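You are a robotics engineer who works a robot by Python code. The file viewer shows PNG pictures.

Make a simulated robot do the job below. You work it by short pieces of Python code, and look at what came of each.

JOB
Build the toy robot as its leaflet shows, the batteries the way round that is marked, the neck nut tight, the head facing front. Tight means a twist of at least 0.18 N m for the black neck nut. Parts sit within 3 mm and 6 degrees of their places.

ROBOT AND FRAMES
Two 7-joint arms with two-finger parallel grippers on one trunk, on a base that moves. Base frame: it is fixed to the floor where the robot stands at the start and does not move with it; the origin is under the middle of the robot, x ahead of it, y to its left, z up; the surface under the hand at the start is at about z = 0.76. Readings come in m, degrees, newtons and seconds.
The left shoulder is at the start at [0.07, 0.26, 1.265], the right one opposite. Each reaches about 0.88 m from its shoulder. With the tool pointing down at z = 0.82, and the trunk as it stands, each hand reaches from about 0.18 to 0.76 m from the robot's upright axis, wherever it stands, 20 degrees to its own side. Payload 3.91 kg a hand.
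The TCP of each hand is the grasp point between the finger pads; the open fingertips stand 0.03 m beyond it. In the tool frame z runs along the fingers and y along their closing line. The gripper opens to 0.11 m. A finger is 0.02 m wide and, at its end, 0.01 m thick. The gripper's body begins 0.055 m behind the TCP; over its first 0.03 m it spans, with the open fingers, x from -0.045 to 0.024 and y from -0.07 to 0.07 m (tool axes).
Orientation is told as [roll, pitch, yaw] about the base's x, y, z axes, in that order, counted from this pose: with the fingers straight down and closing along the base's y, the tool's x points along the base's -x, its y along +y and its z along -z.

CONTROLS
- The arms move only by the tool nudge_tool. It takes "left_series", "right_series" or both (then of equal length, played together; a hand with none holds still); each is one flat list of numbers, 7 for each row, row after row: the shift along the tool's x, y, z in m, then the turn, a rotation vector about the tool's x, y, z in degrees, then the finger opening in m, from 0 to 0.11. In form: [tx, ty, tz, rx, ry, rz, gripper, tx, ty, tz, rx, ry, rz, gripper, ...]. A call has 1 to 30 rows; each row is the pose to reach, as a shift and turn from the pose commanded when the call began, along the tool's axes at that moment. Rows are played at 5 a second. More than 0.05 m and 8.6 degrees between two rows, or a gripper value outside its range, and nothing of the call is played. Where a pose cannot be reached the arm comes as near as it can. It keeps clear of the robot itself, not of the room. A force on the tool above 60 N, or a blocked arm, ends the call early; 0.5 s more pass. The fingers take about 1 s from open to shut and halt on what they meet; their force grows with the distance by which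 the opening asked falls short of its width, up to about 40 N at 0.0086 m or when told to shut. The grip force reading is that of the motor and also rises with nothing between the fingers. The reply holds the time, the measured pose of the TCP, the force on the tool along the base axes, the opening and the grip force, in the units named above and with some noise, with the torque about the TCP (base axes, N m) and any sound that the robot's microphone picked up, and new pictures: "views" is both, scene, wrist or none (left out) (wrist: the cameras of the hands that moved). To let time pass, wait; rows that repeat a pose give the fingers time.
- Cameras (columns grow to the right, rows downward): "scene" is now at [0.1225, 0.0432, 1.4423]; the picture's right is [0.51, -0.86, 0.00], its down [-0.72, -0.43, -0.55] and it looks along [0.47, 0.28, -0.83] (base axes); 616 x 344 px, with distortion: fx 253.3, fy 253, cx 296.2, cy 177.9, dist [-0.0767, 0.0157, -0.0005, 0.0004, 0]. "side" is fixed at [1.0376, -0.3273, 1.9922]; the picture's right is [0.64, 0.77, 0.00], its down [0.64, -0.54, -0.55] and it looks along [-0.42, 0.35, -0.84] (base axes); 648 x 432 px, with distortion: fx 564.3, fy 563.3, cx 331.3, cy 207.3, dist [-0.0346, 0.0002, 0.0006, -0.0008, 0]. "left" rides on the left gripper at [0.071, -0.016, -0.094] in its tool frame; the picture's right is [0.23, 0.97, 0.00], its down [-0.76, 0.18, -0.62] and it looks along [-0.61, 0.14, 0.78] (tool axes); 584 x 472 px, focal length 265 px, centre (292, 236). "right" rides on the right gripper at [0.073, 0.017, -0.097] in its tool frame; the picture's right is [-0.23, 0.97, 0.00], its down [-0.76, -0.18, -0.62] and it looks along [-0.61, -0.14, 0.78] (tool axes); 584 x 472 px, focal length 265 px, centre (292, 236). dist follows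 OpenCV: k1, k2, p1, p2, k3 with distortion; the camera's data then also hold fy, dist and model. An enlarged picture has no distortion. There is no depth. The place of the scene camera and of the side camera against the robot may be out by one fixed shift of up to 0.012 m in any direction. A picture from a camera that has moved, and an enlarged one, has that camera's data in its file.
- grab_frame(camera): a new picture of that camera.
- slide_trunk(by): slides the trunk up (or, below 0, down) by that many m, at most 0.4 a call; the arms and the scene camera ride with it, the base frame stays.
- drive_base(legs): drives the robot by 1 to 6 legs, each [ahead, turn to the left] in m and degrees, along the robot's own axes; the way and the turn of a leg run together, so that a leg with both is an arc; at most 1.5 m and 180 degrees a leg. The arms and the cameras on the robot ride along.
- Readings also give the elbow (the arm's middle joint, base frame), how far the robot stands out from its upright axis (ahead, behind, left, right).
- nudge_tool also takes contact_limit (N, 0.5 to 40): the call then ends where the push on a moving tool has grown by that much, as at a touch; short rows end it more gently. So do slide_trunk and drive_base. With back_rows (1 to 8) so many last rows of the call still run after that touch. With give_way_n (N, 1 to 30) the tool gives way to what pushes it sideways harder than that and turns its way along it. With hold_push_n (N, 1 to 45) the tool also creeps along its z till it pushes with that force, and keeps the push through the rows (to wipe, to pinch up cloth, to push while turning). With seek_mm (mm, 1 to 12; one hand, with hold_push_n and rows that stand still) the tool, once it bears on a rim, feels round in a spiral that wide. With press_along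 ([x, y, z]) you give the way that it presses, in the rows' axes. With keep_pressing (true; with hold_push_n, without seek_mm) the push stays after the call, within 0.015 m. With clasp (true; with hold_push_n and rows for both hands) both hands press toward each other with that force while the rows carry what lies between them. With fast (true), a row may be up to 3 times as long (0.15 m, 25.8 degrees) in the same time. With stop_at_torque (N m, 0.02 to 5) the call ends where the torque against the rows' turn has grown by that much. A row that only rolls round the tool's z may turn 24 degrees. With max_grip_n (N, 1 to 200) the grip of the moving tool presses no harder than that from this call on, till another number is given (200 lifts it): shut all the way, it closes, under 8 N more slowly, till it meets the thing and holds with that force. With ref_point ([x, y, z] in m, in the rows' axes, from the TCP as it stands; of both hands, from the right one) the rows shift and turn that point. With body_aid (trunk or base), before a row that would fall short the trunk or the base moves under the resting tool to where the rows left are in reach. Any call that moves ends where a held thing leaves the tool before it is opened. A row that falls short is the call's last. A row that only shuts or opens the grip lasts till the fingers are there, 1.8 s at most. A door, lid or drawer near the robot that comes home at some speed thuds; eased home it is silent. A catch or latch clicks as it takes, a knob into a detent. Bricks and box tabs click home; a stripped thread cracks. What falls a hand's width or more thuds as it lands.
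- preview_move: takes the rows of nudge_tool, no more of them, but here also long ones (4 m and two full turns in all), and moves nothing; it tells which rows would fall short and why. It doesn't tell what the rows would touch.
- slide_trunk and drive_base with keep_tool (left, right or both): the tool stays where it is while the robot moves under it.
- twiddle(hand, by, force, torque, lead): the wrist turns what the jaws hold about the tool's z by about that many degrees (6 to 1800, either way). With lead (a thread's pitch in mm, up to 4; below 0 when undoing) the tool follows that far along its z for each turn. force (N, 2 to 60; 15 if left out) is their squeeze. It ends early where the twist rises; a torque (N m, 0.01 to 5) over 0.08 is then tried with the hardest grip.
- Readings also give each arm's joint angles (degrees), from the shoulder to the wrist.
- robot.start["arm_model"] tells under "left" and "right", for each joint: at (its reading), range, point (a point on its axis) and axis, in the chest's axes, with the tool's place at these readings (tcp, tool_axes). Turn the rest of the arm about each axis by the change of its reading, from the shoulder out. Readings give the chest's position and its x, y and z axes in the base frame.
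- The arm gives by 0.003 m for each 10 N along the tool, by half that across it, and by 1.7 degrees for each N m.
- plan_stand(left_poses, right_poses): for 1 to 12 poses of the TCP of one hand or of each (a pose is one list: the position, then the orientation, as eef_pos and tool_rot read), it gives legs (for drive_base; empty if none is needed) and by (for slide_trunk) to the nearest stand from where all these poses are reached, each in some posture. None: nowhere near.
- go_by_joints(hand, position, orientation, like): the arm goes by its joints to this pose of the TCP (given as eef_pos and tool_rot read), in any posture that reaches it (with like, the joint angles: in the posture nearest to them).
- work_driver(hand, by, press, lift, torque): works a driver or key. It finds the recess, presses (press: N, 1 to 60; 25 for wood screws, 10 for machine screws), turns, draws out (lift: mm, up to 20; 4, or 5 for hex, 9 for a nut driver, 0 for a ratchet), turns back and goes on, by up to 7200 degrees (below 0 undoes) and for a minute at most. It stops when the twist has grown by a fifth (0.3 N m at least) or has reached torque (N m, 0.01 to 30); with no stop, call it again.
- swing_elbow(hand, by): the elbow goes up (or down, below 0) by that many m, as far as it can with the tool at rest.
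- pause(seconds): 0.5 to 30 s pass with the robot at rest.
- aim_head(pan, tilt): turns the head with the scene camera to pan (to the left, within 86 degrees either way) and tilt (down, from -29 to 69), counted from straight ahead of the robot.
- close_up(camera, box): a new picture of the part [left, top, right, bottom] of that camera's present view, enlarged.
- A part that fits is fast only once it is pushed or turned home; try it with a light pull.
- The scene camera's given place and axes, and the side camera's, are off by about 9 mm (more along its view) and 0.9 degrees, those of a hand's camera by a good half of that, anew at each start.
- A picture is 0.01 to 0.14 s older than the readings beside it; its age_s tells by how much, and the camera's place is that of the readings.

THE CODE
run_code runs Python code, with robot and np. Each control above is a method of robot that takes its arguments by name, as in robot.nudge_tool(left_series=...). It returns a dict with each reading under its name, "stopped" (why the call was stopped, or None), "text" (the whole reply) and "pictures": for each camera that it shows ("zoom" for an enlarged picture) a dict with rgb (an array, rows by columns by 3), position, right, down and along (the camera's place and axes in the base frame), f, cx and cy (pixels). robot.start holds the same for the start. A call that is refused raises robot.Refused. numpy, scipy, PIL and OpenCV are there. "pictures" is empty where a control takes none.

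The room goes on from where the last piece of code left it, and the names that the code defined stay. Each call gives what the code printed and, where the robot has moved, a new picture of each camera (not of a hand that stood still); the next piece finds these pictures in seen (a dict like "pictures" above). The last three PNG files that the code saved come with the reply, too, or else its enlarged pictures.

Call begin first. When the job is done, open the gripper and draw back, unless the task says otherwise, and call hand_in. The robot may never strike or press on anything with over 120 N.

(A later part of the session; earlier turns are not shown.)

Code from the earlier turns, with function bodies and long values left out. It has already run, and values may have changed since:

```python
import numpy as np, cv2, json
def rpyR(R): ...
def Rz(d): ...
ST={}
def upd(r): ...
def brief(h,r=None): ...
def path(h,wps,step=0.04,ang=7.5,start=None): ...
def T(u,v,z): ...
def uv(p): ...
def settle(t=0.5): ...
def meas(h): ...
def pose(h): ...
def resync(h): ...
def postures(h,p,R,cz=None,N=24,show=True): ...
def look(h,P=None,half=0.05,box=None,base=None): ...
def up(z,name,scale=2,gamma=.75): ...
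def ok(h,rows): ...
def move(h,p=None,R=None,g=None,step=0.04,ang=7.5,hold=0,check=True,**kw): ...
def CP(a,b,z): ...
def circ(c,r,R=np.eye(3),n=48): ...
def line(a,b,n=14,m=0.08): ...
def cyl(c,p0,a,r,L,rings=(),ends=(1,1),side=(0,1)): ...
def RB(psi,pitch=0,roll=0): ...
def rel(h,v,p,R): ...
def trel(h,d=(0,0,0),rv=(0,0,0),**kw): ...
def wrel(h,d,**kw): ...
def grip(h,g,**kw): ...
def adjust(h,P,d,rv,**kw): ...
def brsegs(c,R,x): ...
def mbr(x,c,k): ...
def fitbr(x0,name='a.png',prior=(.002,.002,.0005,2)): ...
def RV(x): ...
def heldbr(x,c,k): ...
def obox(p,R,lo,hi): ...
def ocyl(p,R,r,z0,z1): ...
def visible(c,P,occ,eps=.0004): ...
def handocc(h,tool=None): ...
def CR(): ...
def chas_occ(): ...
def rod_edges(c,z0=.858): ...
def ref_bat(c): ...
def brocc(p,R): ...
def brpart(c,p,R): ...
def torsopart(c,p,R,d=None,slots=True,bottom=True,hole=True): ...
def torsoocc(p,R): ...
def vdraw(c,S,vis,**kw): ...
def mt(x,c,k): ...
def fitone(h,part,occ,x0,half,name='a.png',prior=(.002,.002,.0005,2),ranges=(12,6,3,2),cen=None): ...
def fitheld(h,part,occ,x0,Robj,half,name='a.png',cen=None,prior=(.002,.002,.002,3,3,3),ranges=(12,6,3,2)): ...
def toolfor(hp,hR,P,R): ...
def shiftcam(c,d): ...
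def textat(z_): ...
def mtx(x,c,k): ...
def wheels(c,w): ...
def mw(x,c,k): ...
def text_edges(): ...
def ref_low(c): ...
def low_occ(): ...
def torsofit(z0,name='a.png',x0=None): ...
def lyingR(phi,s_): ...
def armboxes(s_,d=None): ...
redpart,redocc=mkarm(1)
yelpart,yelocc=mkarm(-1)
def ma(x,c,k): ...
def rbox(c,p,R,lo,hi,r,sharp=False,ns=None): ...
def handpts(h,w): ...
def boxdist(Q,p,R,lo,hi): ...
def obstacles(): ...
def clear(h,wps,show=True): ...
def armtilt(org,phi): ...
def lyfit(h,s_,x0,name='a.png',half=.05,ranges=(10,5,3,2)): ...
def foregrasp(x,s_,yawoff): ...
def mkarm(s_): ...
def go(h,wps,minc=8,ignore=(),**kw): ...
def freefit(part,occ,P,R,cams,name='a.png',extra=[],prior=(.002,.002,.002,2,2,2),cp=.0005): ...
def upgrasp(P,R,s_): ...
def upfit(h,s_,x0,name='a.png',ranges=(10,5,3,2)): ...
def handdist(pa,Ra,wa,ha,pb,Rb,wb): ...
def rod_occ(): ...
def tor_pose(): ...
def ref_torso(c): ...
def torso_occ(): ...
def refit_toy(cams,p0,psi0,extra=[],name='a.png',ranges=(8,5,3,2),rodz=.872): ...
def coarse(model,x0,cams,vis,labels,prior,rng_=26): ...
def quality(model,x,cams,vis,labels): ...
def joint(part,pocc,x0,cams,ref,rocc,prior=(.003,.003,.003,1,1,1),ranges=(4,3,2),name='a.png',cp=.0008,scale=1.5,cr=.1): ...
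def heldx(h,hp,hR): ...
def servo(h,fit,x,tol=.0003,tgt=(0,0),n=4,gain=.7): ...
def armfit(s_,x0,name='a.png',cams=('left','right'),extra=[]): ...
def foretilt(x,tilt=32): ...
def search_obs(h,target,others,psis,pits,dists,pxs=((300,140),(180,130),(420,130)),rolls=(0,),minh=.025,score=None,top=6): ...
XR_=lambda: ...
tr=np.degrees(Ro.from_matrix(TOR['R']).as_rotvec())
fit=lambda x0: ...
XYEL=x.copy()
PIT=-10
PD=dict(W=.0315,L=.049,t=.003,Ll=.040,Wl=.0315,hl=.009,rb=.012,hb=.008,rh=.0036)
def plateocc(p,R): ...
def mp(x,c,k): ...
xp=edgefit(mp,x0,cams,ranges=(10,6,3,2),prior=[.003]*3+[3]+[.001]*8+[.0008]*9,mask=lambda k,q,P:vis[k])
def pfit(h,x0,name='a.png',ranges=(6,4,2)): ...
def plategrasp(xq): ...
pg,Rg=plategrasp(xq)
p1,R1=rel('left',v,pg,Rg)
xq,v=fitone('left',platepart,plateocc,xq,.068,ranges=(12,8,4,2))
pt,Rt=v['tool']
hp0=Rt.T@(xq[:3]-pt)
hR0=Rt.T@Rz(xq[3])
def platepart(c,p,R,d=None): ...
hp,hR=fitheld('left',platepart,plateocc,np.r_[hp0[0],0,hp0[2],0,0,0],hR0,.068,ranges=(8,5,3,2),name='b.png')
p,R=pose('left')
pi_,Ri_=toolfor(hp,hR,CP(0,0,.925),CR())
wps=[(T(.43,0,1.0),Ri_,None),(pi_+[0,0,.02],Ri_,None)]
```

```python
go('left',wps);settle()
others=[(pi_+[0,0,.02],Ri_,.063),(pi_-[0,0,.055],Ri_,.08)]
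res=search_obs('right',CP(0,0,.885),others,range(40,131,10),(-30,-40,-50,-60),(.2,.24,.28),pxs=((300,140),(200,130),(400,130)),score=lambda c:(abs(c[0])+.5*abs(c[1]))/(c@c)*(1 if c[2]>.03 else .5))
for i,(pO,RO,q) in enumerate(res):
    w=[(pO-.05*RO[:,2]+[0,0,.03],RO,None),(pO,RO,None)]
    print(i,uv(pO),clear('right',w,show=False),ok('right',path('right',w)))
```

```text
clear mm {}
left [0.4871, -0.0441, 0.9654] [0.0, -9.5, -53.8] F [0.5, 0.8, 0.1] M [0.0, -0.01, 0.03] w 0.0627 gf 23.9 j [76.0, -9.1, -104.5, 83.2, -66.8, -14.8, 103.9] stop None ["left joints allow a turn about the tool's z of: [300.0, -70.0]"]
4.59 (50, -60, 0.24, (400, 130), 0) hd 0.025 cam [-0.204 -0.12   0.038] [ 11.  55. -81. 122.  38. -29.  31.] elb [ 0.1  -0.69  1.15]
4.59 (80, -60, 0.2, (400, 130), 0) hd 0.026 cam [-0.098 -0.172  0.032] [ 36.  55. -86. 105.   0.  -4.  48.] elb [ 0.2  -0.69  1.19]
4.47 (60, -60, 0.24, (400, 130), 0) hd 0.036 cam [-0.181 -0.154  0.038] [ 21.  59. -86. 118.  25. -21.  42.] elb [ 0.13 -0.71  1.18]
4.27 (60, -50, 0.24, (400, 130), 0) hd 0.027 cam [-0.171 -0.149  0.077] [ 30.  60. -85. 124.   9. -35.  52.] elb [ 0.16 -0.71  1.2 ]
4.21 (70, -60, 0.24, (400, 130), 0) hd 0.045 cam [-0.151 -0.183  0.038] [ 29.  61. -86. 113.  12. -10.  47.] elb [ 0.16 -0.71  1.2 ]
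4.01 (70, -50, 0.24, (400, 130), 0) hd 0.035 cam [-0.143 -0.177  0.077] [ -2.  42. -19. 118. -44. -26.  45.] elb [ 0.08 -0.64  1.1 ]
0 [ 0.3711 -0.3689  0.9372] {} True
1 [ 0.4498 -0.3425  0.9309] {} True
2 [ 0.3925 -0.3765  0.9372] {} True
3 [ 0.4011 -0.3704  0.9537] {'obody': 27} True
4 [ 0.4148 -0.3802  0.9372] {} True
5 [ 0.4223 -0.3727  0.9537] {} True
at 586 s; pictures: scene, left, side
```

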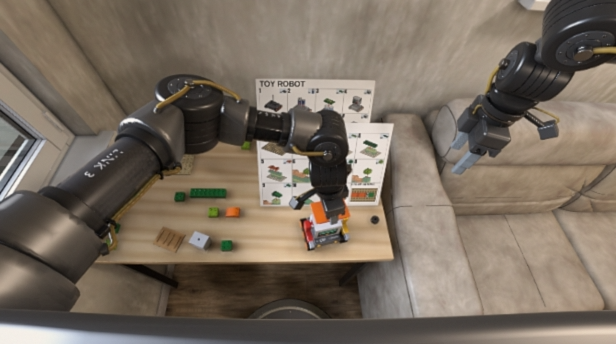

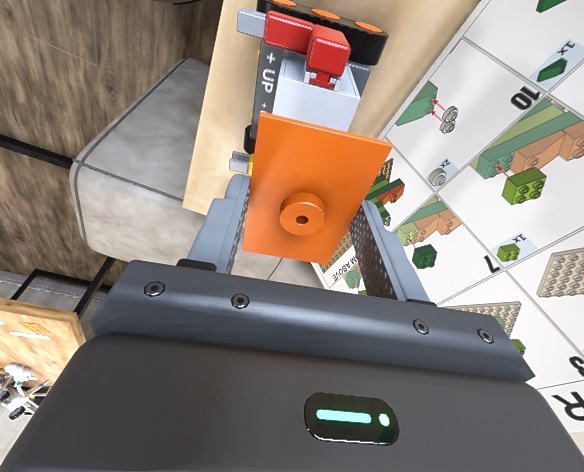

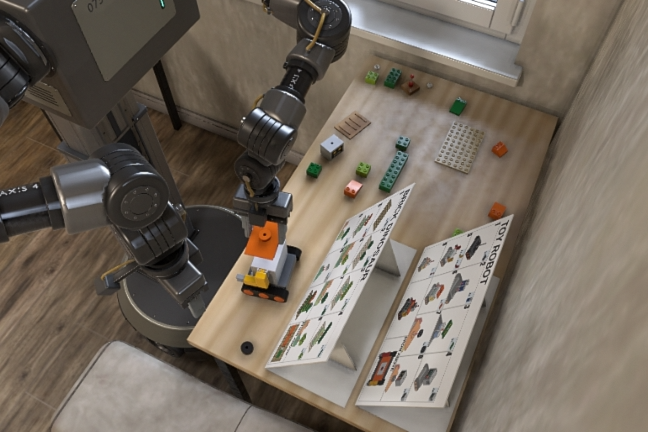

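```python
pO,RO,q=res[2]
go('right',[(pO-.05*RO[:,2]+[0,0,.03],RO,None),(pO,RO,None)]);settle();resync('right')
armsocc=lambda: redocc(CP(-.0004,.04215,.8685),CR())+yelocc(CP(*XYEL[:3]),CR()@RV(XYEL[3:6]))
def ref_tr(c): return ref_torso(c)+rod_edges(c,.8705)
def platefit(x0,name='a.png'):
    return joint(platepart,plateocc,x0,[look('left',CP(0,.012,(x0[2]+.869)/2),.07),look('right',CP(0,0,(x0[2]+.869)/2),.06)],ref_tr,torso_occ()+armsocc(),name=name)
p,R=pose('left');hp,hR=fitheld('left',platepart,plateocc,np.r_[hp,0,0,0],hR,.068,ranges=(5,3,2),name='b.png')
x=heldx('left',hp,hR);print(x)
r=adjust('left',CP(*x[:3]),(-x[0],-x[1],.919-x[2]),-x[3:6],step=.01,contact_limit=3);settle()
x=platefit(heldx('left',hp,hR))
```

```text
clear mm {}
right [0.5121, -0.1759, 0.9389] [0.0, -60.4, 59.6] F [1.0, -0.2, 0.6] M [0.04, 0.0, 0.01] w 0.06 gf 0.2 j [43.4, 56.7, -118.7, 117.9, 42.0, -22.9, 45.3] stop None ["right joints allow a turn about the tool's z of: [130.0, -220.0]"]
fit [-0.0013 -0.      0.0238 -0.2514  0.0311 -0.0193] med px 0.26 n 170
[ 0.0002  0.0003  0.9424  0.1529 -0.2028  0.1828]
left [0.4878, -0.0447, 0.9426] [-0.2, -9.8, -54.2] F [1.1, -0.3, 0.1] M [0.04, -0.01, -0.01] w 0.0627 gf 23.9 j [74.5, -9.4, -107.0, 81.0, -63.4, -15.0, 101.4] stop None ["left joints allow a turn about the tool's z of: [290.0, -80.0]"]
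pose mm [ -1.48  -1.39 919.9 ] deg [-0.31 -0.01 -0.17] cam [[0.5, 1.7, -0.3], [-1.2, 0.6, 0.0]] q [0.97, 0.92, 0.97, 0.92]
at 592 s; pictures: scene, right, left, side, b.png, a.png
```

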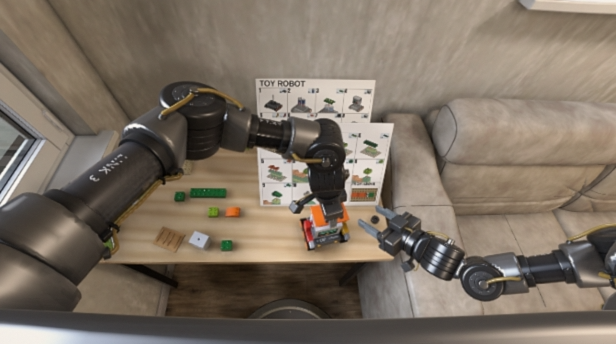

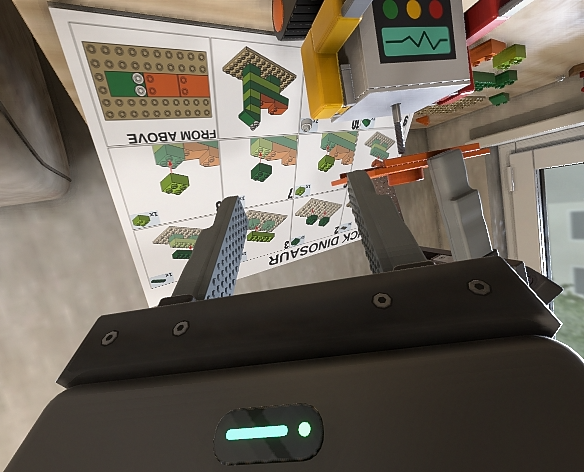

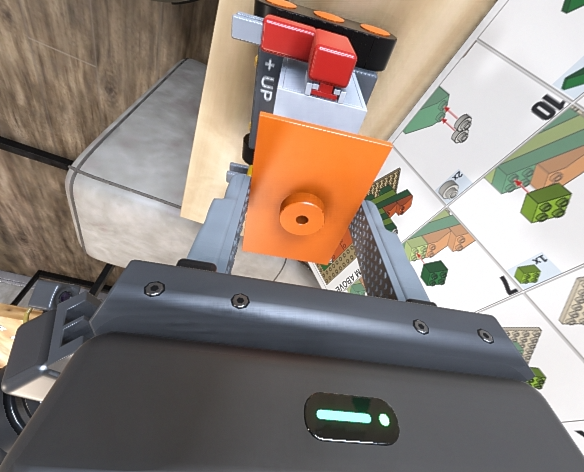

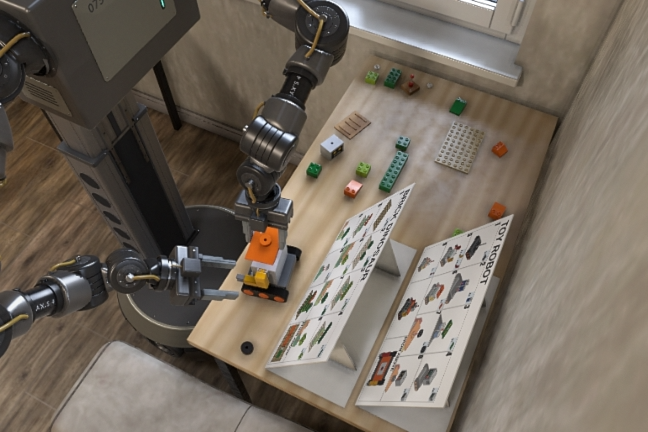

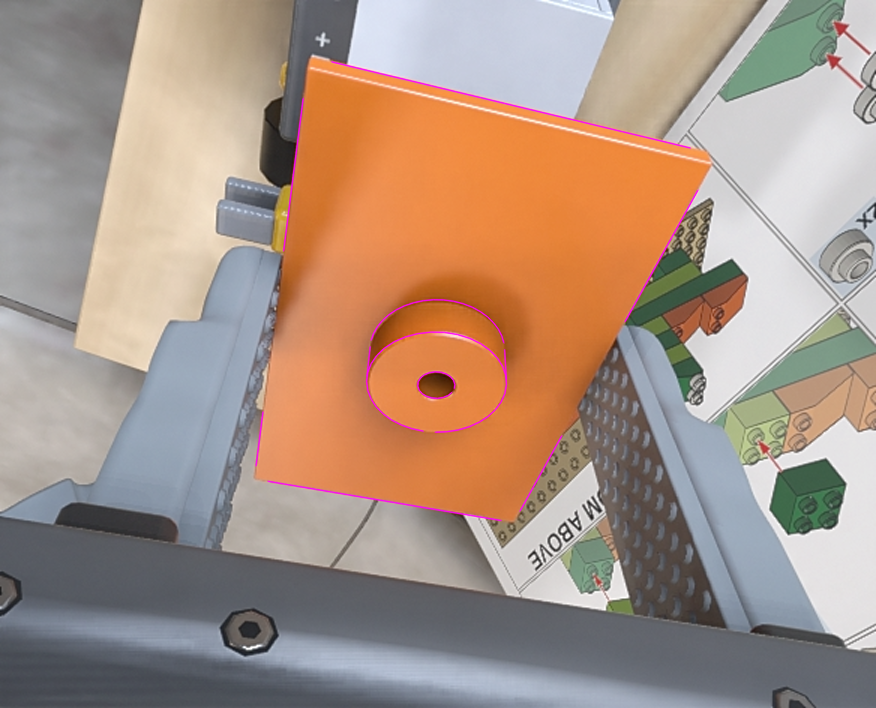

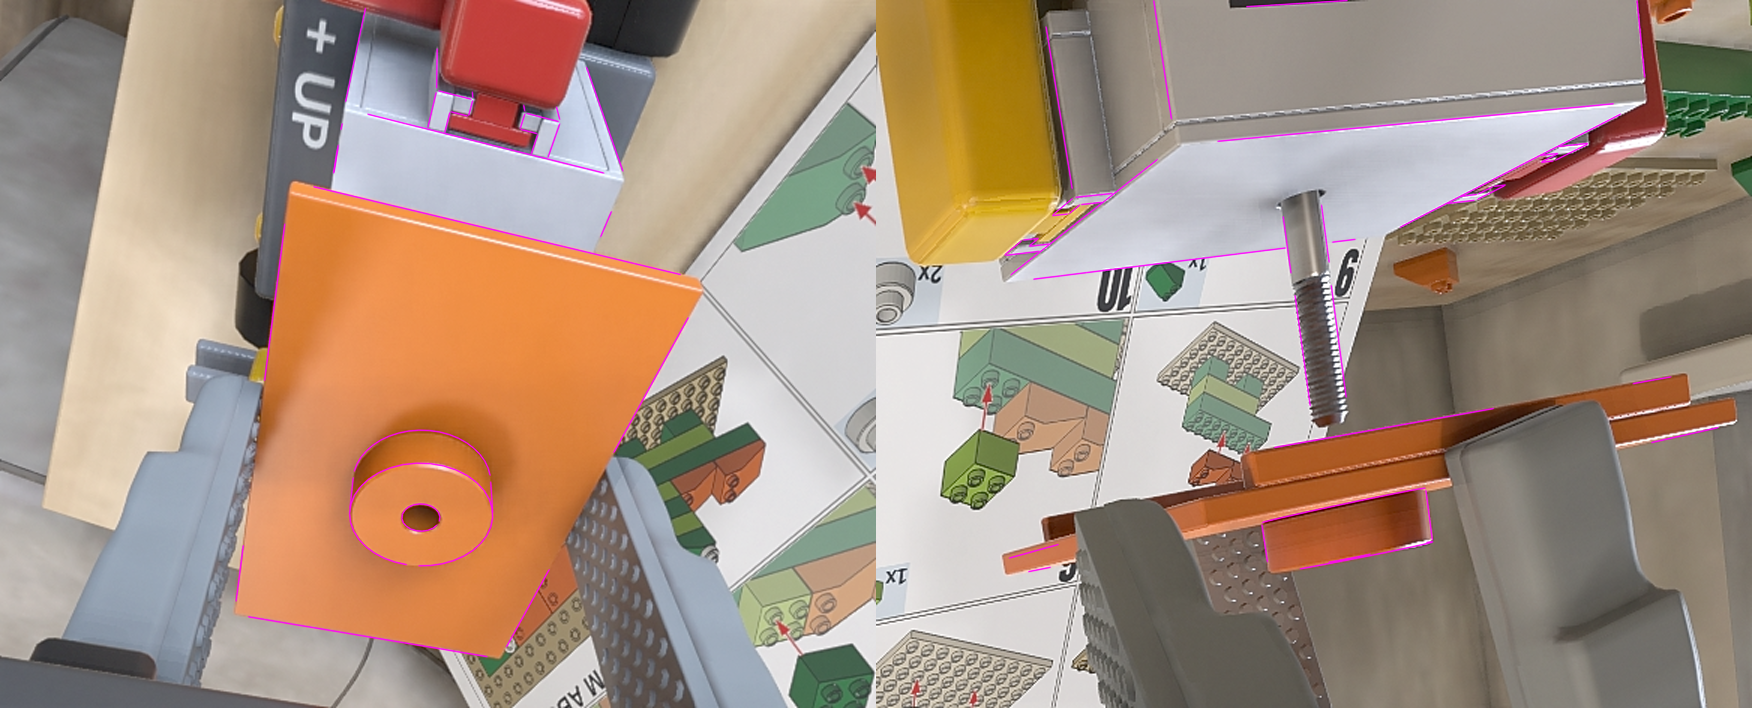

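```python
d=np.r_[-x[0]*.9,-x[1]*.9,.9115-x[2]]
r=adjust('left',CP(*x[:3]),d,tr-x[3:6],step=.004,contact_limit=2.5,free=False);settle()
x=platefit(np.r_[x[:3]+d,tr])
x=servo('left',platefit,x,tol=.00028);brief('left')
```

```text
left [0.4868, -0.0439, 0.9346] [-0.3, -9.8, -53.8] F [1.3, -0.3, 0.4] M [-0.01, -0.01, -0.02] w 0.0627 gf 23.9 j [73.6, -9.3, -107.5, 80.0, -62.7, -15.3, 100.7] stop None ["left joints allow a turn about the tool's z of: [290.0, -80.0]"]
pose mm [  0.06   0.44 911.63] deg [-0.31 -0.14  0.17] cam [[0.3, 0.9, -0.4], [-1.1, 0.7, -0.0]] q [0.94, 0.91, 0.95, 0.89]
pose mm [  0.43  -0.17 912.21] deg [-0.35 -0.12  0.22] cam [[0.1, 1.0, -0.9], [-1.1, 0.7, -0.0]] q [0.94, 0.93, 0.95, 0.9]
pose mm [  0.46  -0.47 911.95] deg [-0.31 -0.1   0.21] cam [[-0.2, 1.1, -0.8], [-1.2, 0.7, -0.0]] q [0.96, 0.94, 0.95, 0.9]
pose mm [ -0.47  -0.44 911.7 ] deg [-0.35 -0.08  0.16] cam [[0.1, 1.2, -0.8], [-1.1, 0.7, -0.0]] q [0.91, 0.94, 0.94, 0.9]
pose mm [ -0.11   0.11 912.14] deg [-0.37 -0.1   0.16] cam [[-0.1, 1.7, -0.3], [-1.1, 0.7, -0.0]] q [0.93, 0.94, 0.95, 0.89]
left [0.4865, -0.0433, 0.937] [-0.3, -9.8, -53.8] F [-0.19, 0.04, -0.21] M [0.01, 0.0, -0.01] w 0.0627 gf 24.1 j [73.6, -9.3, -107.4, 80.1, -62.8, -15.3, 100.7] stop None []
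at 598 s; pictures: scene, left, side, a.png
```

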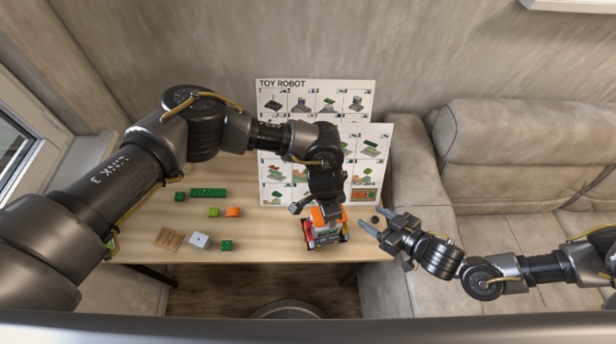

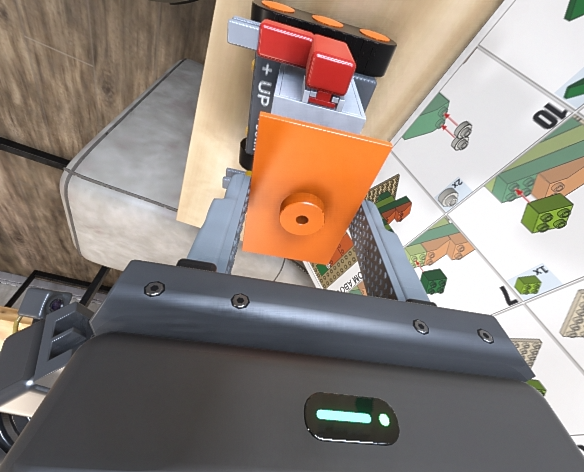

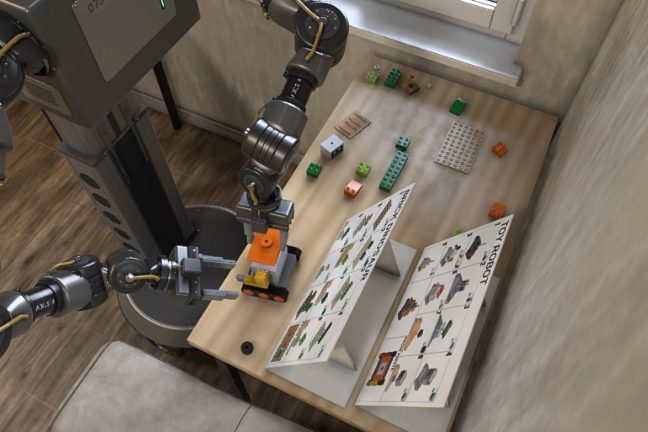

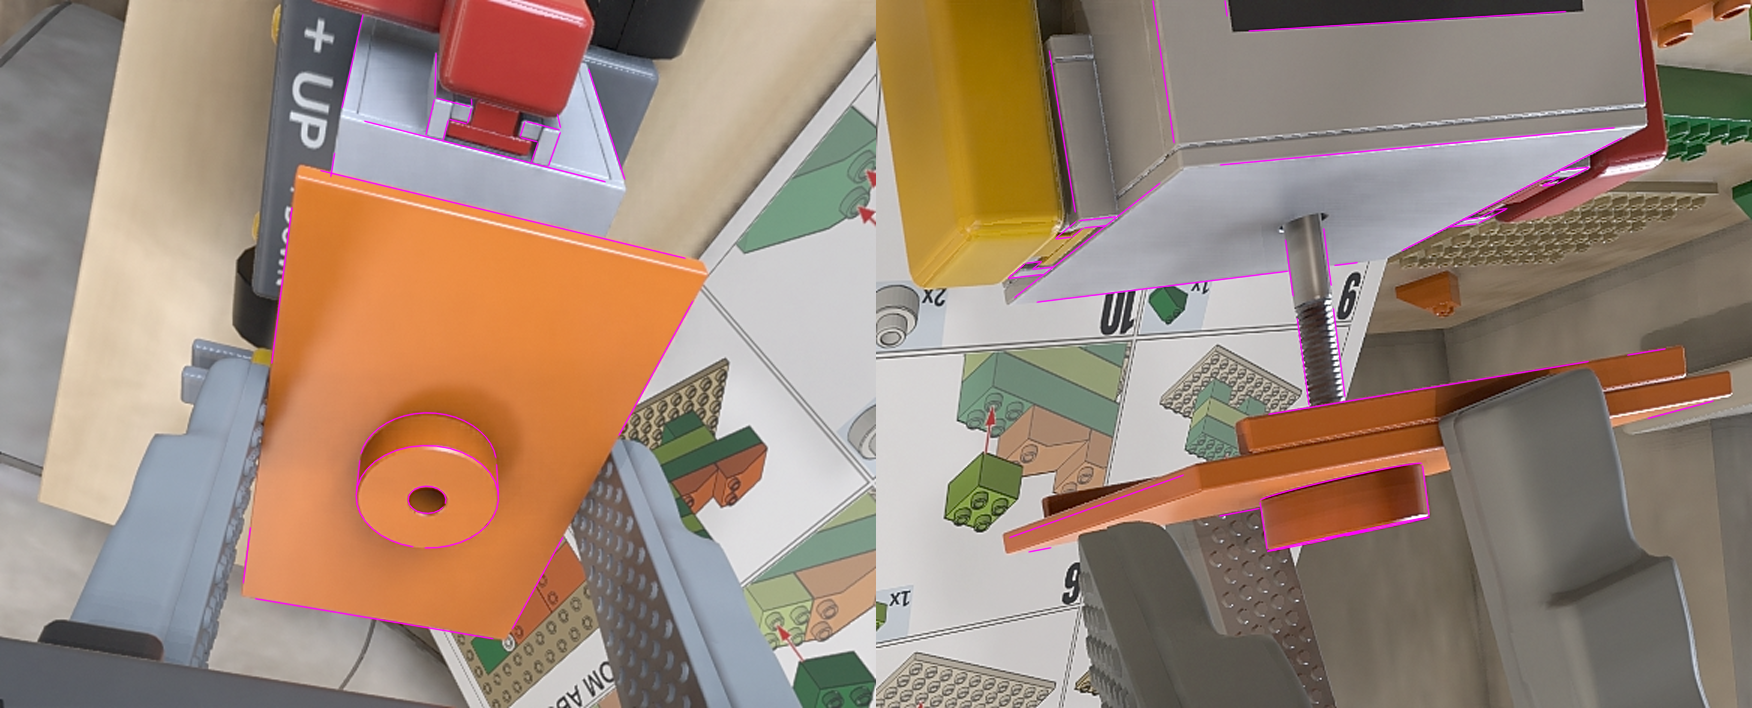

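```python
def descend(h,x,dz,fit,step=.001,lim=2.5,dxy=(0,0),rv=(0,0,0)):
    z0=pose(h)[0][2];zm0=meas(h)[0][2]
    r=adjust(h,CP(*x[:3]),(dxy[0],dxy[1],-dz),rv,step=step,contact_limit=lim,free=False,check=False,quiet=True);settle()
    print('stop' if r['stopped'] else 'free','F',ST[h+'_mean force'],'M',ST[h+'_moment'],[l for l in r['text'].split('\n') if 'sound' in l.lower() or 'click' in l.lower()])
    x0=x.copy();x0[2]-=dz if not r['stopped'] else zm0-meas(h)[0][2]
    if not r['stopped']: x0[:2]+=dxy
    return fit(x0),r
x,r=descend('left',x,.012,platefit)
```

```text
left [0.4872, -0.0429, 0.9236] [-0.1, -9.5, -53.7] F [1.2, -1.8, 0.8] M [-0.04, -0.01, 0.0] w 0.0627 gf 23.3 j [72.4, -9.7, -108.2, 78.3, -62.0, -15.7, 99.4] stop stopped in row 12 (left hand): the force on the tool changed by as much as was asked; the commanded pose now lies on the row's line, as far along as the tool got ["left joints allow a turn about the tool's z of: [290.0, -90.0]", "stopped in row 12 (left hand): the force on the tool changed by as much as was asked; the commanded pose now lies on the row's line, as far along as the tool got"]
stop F [1.34, -1.55, 0.05] M [-0.04, -0.02, -0.02] []
pose mm [ -0.25   0.56 899.95] deg [-0.   -0.01  0.2 ] cam [[-0.1, 1.5, 0.1], [-1.3, 0.8, 0.0]] q [0.91, 0.92, 0.9, 0.91]
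at 602 s; pictures: scene, left, side, a.png
```

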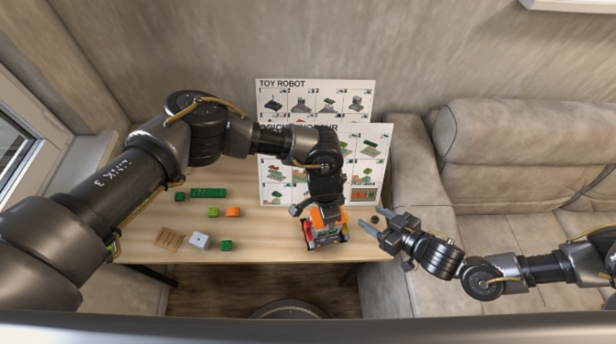

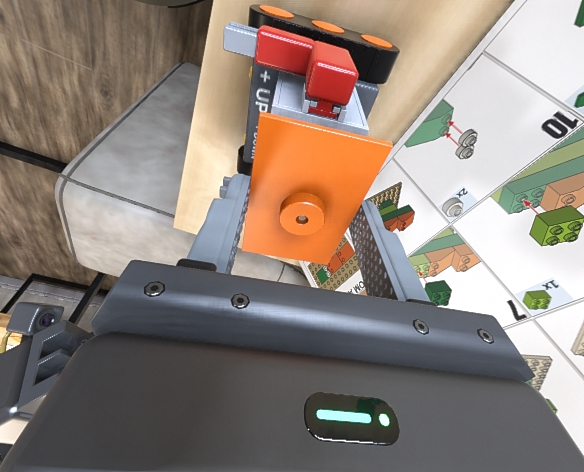

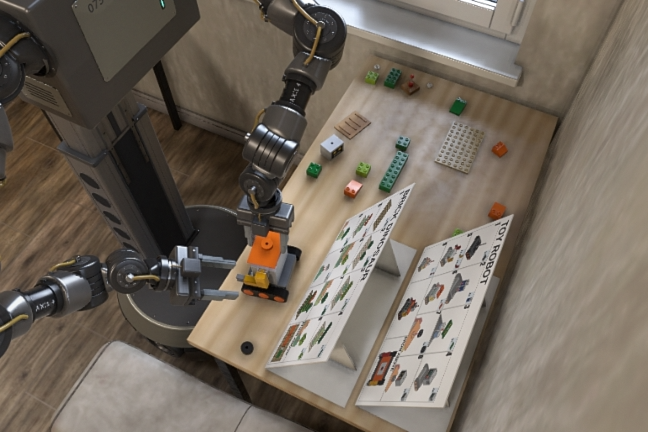

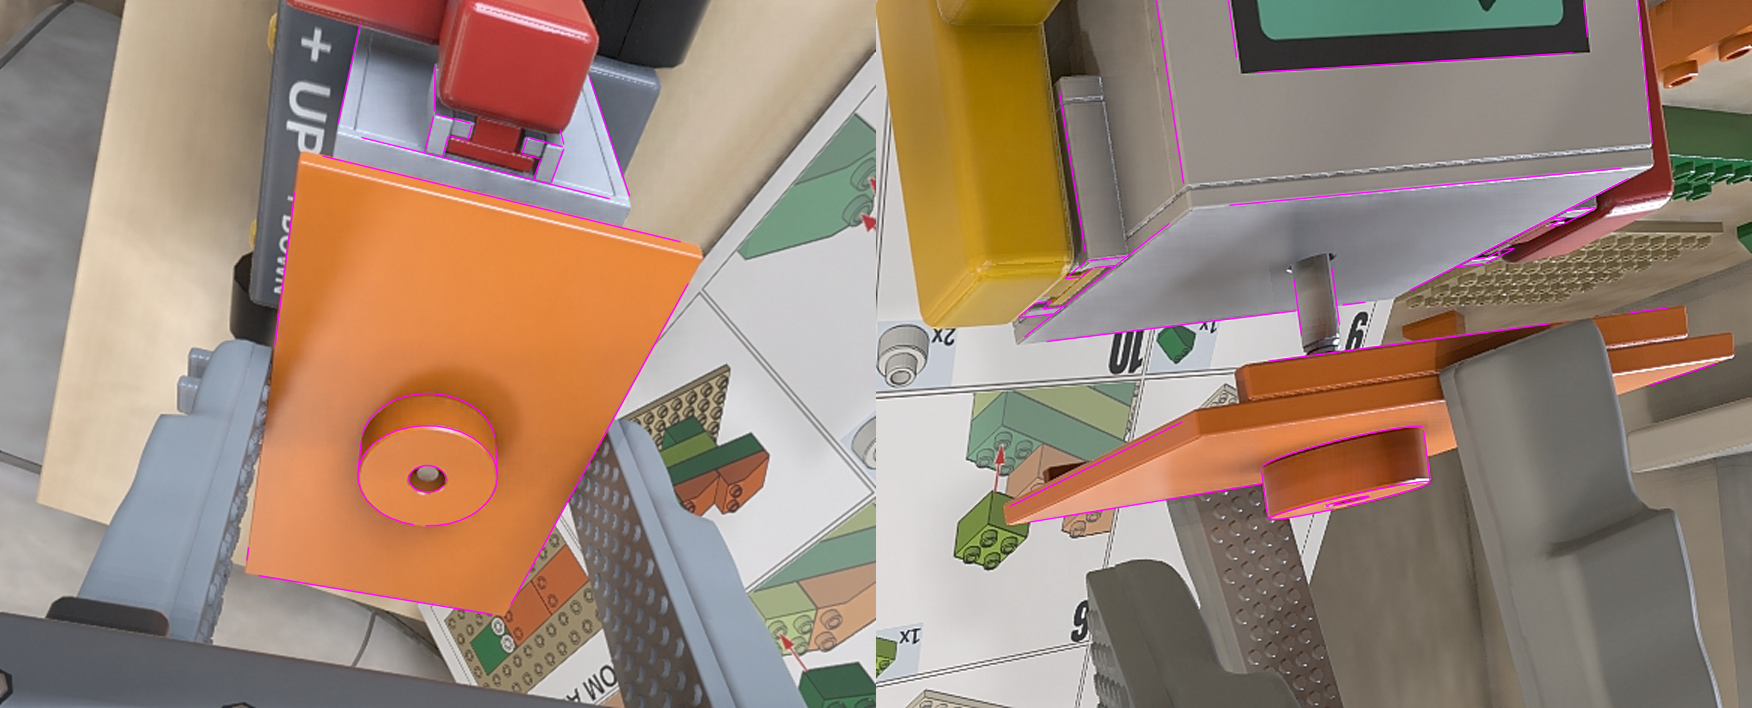

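```python
r=adjust('left',CP(*x[:3]),(.0002,-.0008,0),(0,0,-.15),free=False,check=False,quiet=True);settle();print(ST['left_mean force'])
x=platefit(x+[.0002,-.0005,0,0,0,0])
x,r=descend('left',x,x[2]-.887,platefit,dxy=-x[:2]*.6)
```

```text
[0.96, -1.8, 0.22]
pose mm [ -0.19   0.55 899.9 ] deg [ 0.01 -0.02  0.21] cam [[0.2, 1.3, 0.1], [-1.3, 0.9, 0.0]] q [0.92, 0.94, 0.89, 0.91]
free F [0.49, -1.02, -0.23] M [-0.01, -0.02, 0.01] []
pose mm [ -0.33   0.25 887.76] deg [-0.01 -0.02  0.03] cam [[0.1, 1.3, -0.6], [-1.3, 1.2, -0.0]] q [0.94, 0.92, 0.94, 0.94]
at 607 s; pictures: scene, left, side, a.png
```

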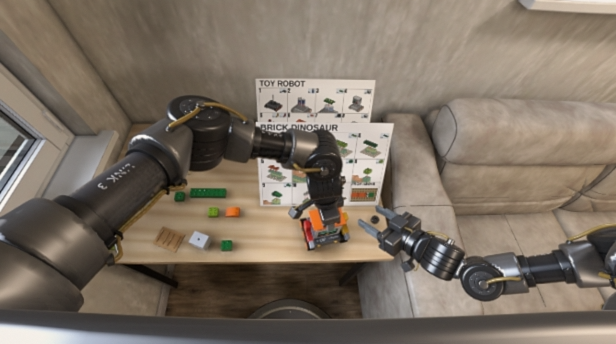

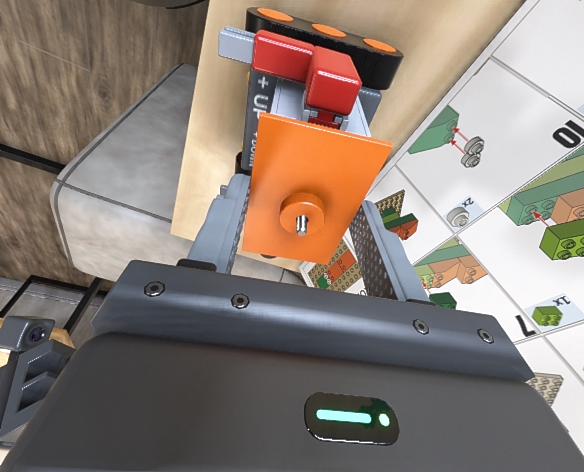

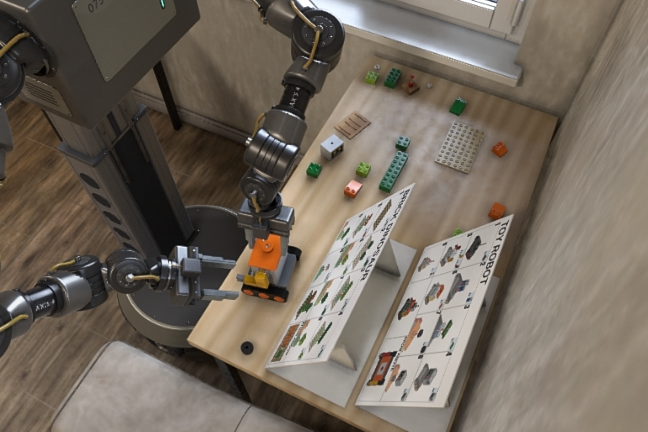

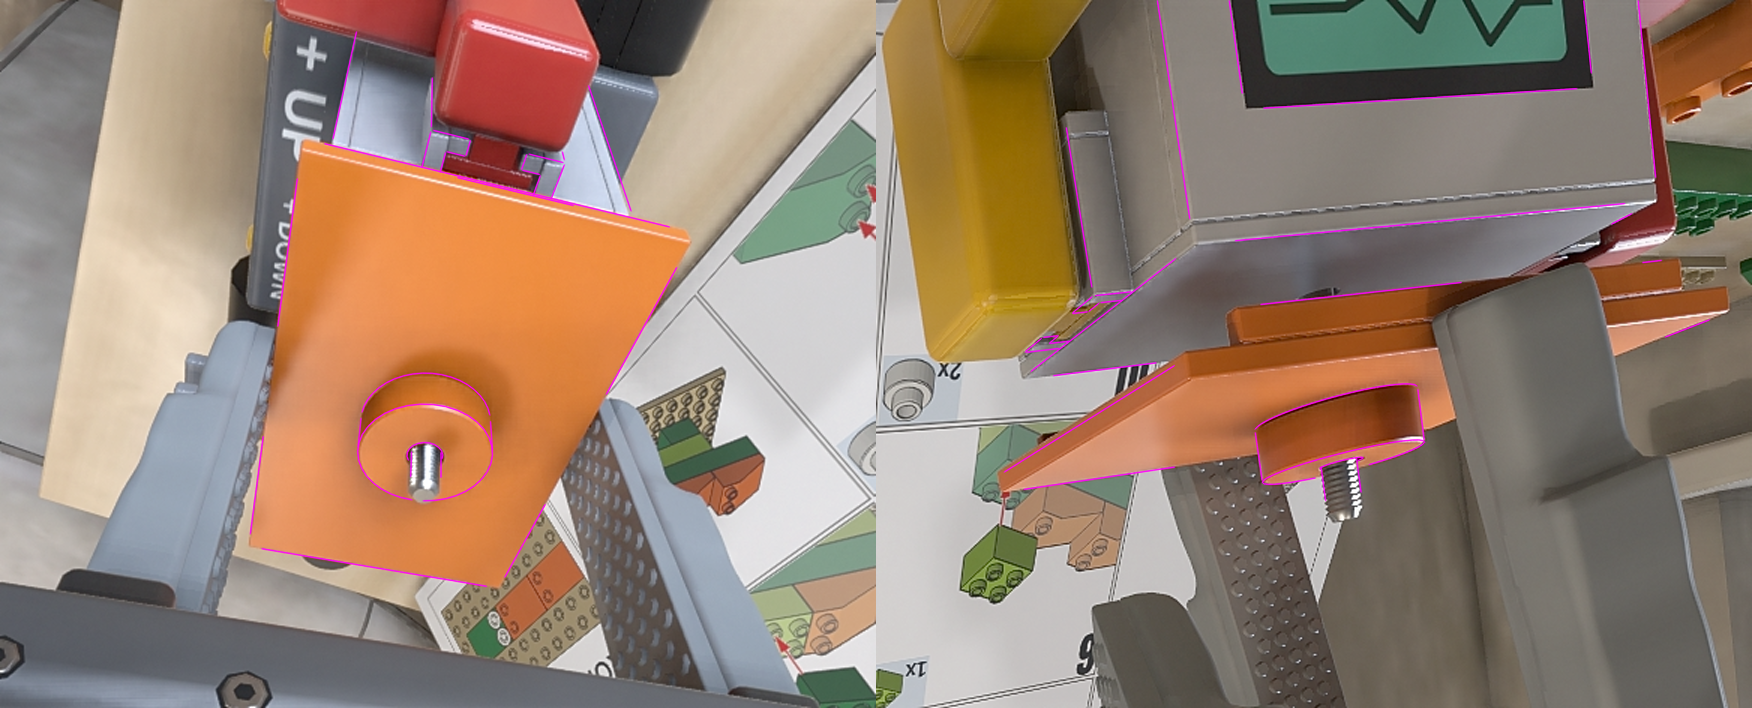

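```python
x,r=descend('left',x,x[2]-.8795,platefit,dxy=(.0002,-.0005))
```

```text
free F [-0.48, -0.38, -0.82] M [0.01, 0.03, -0.02] []
pose mm [  0.41  -0.19 878.4 ] deg [-0.   -0.04  0.1 ] cam [[0.4, 0.9, -0.3], [-1.1, 1.3, -0.2]] q [0.93, 0.9, 0.91, 0.94]
at 609 s; pictures: scene, left, side, a.png
```

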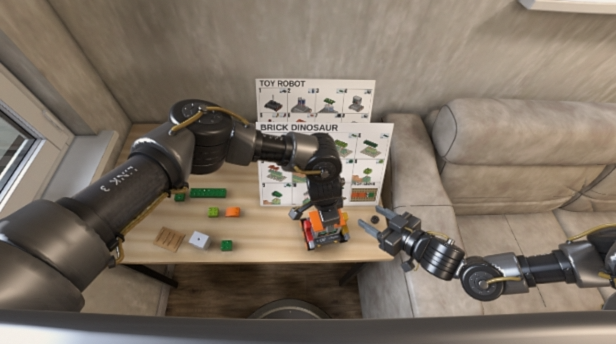

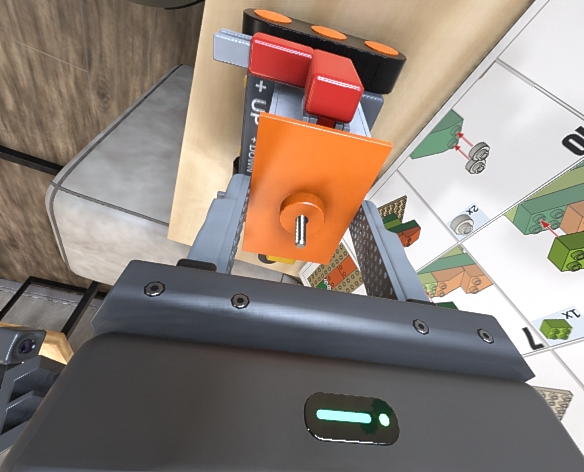

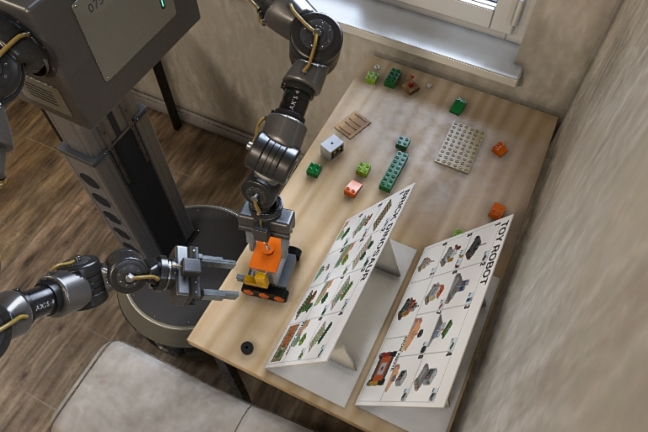

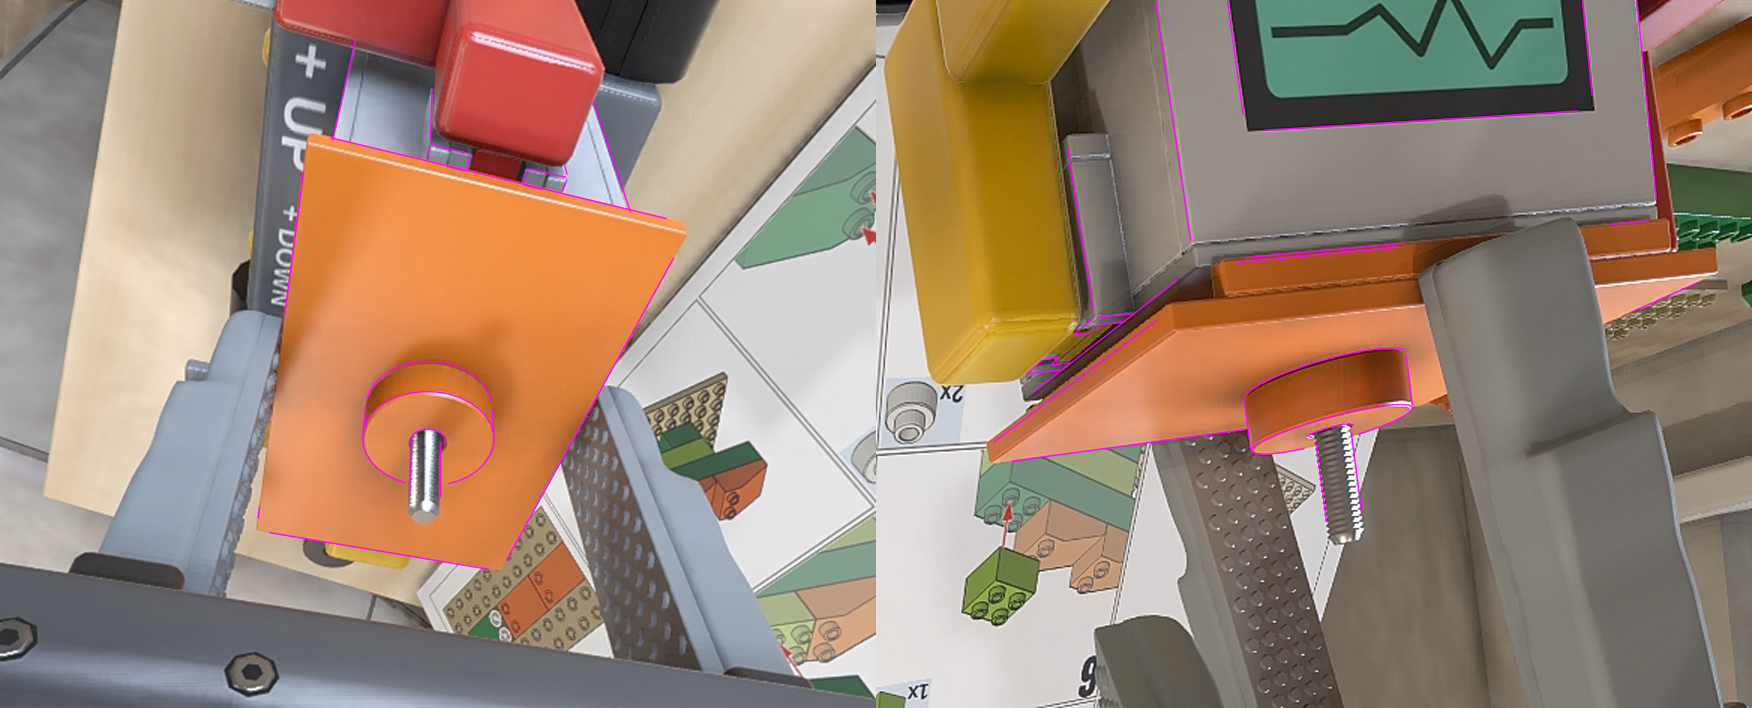

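```python
x,r=descend('left',x,.009,platefit,dxy=(-.0004,0),lim=3)
```

```text
left [0.488, -0.0449, 0.897] [0.0, -9.5, -53.7] F [-0.5, 0.4, 0.6] M [0.01, -0.06, 0.04] w 0.0627 gf 23.2 j [69.6, -10.4, -109.9, 74.0, -59.3, -16.1, 96.0] stop stopped in row 8 (left hand): the force on the tool changed by as much as was asked; the commanded pose now lies on the row's line, as far along as the tool got ["left joints allow a turn about the tool's z of: [290.0, -100.0]", "stopped in row 8 (left hand): the force on the tool changed by as much as was asked; the commanded pose now lies on the row's line, as far along as the tool got"]
stop F [-0.19, -0.37, 0.2] M [-0.04, -0.07, 0.0] []
pose mm [ -0.07  -0.62 873.2 ] deg [-0.02 -0.01  0.15] cam [[0.3, 0.4, 0.2], [-1.1, 1.2, -0.1]] q [0.95, 0.86, 0.83, 0.97]
at 612 s; pictures: scene, left, side, a.png
```

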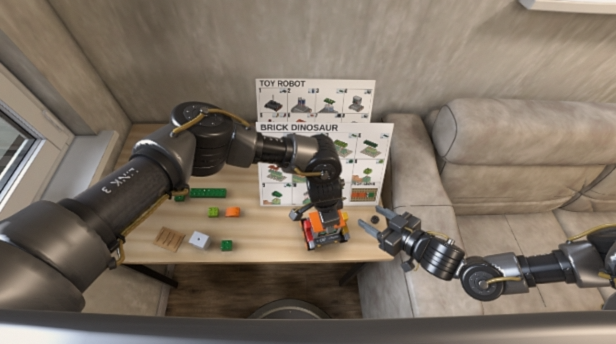

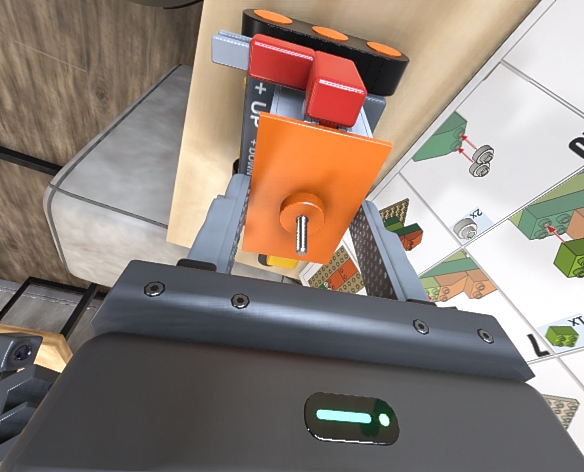

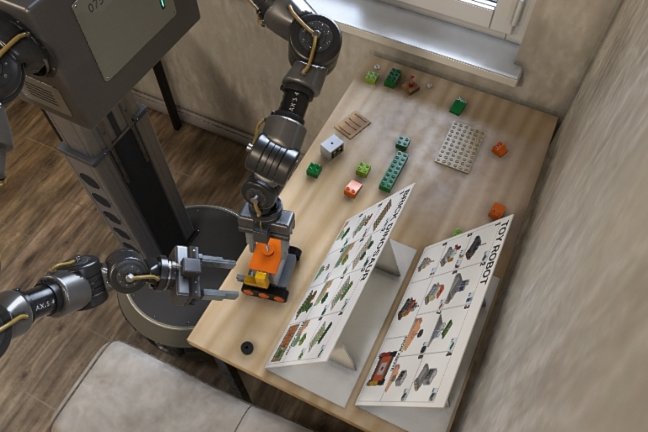

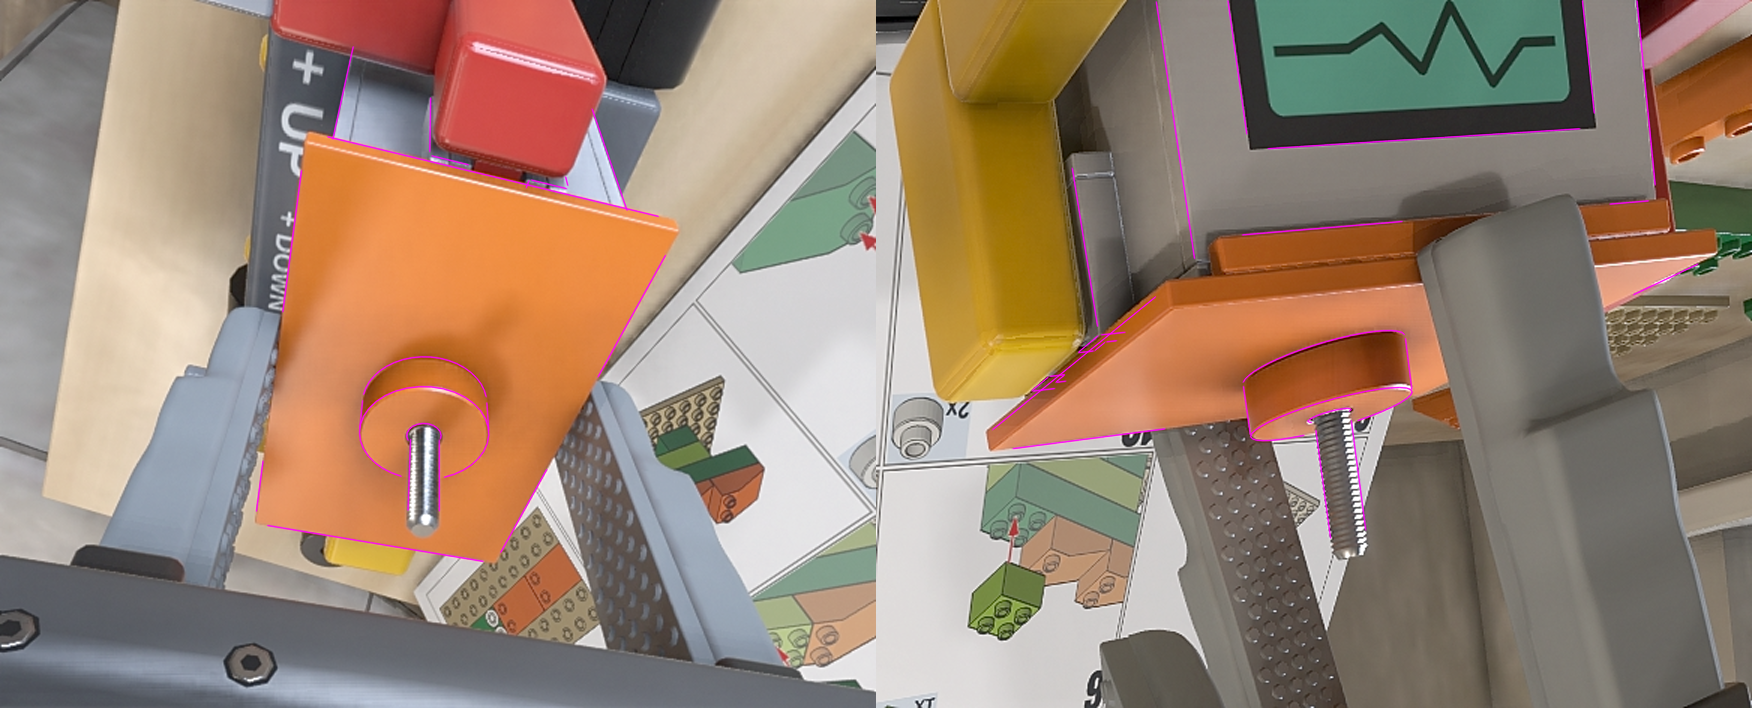

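```python
grip('left',.078);settle()
trel('left',(0,0,-.025),step=.008);settle()
x=platefit(x)
XPL=x.copy()
z=look('right',CP(-.028,-.042,.868),.018);up(z,'b.png')
```

```text
left [0.4882, -0.0449, 0.8969] [-0.1, -9.4, -54.3] F [0.11, -0.06, 0.09] M [0.03, -0.01, 0.0] w 0.0778 gf 0.1 j [69.6, -10.5, -110.0, 73.8, -59.2, -15.9, 95.4] stop None ["left joints allow a turn about the tool's z of: [290.0, -100.0]"]
left [0.4851, -0.0411, 0.9226] [0.0, -9.4, -54.3] F [-0.7, -0.4, 0.2] M [-0.01, -0.01, 0.0] w 0.0778 gf 0.0 j [72.0, -9.1, -107.7, 78.6, -62.4, -16.2, 98.5] stop None ["left joints allow a turn about the tool's z of: [290.0, -90.0]"]
pose mm [  0.05  -0.62 873.14] deg [-0.08 -0.01 -0.3 ] cam [[-0.5, 0.5, -0.1], [-1.1, 1.2, -0.1]] q [0.98, 0.9, 0.92, 0.96]
at 615 s; pictures: scene, left, side, a.png, b.png
```

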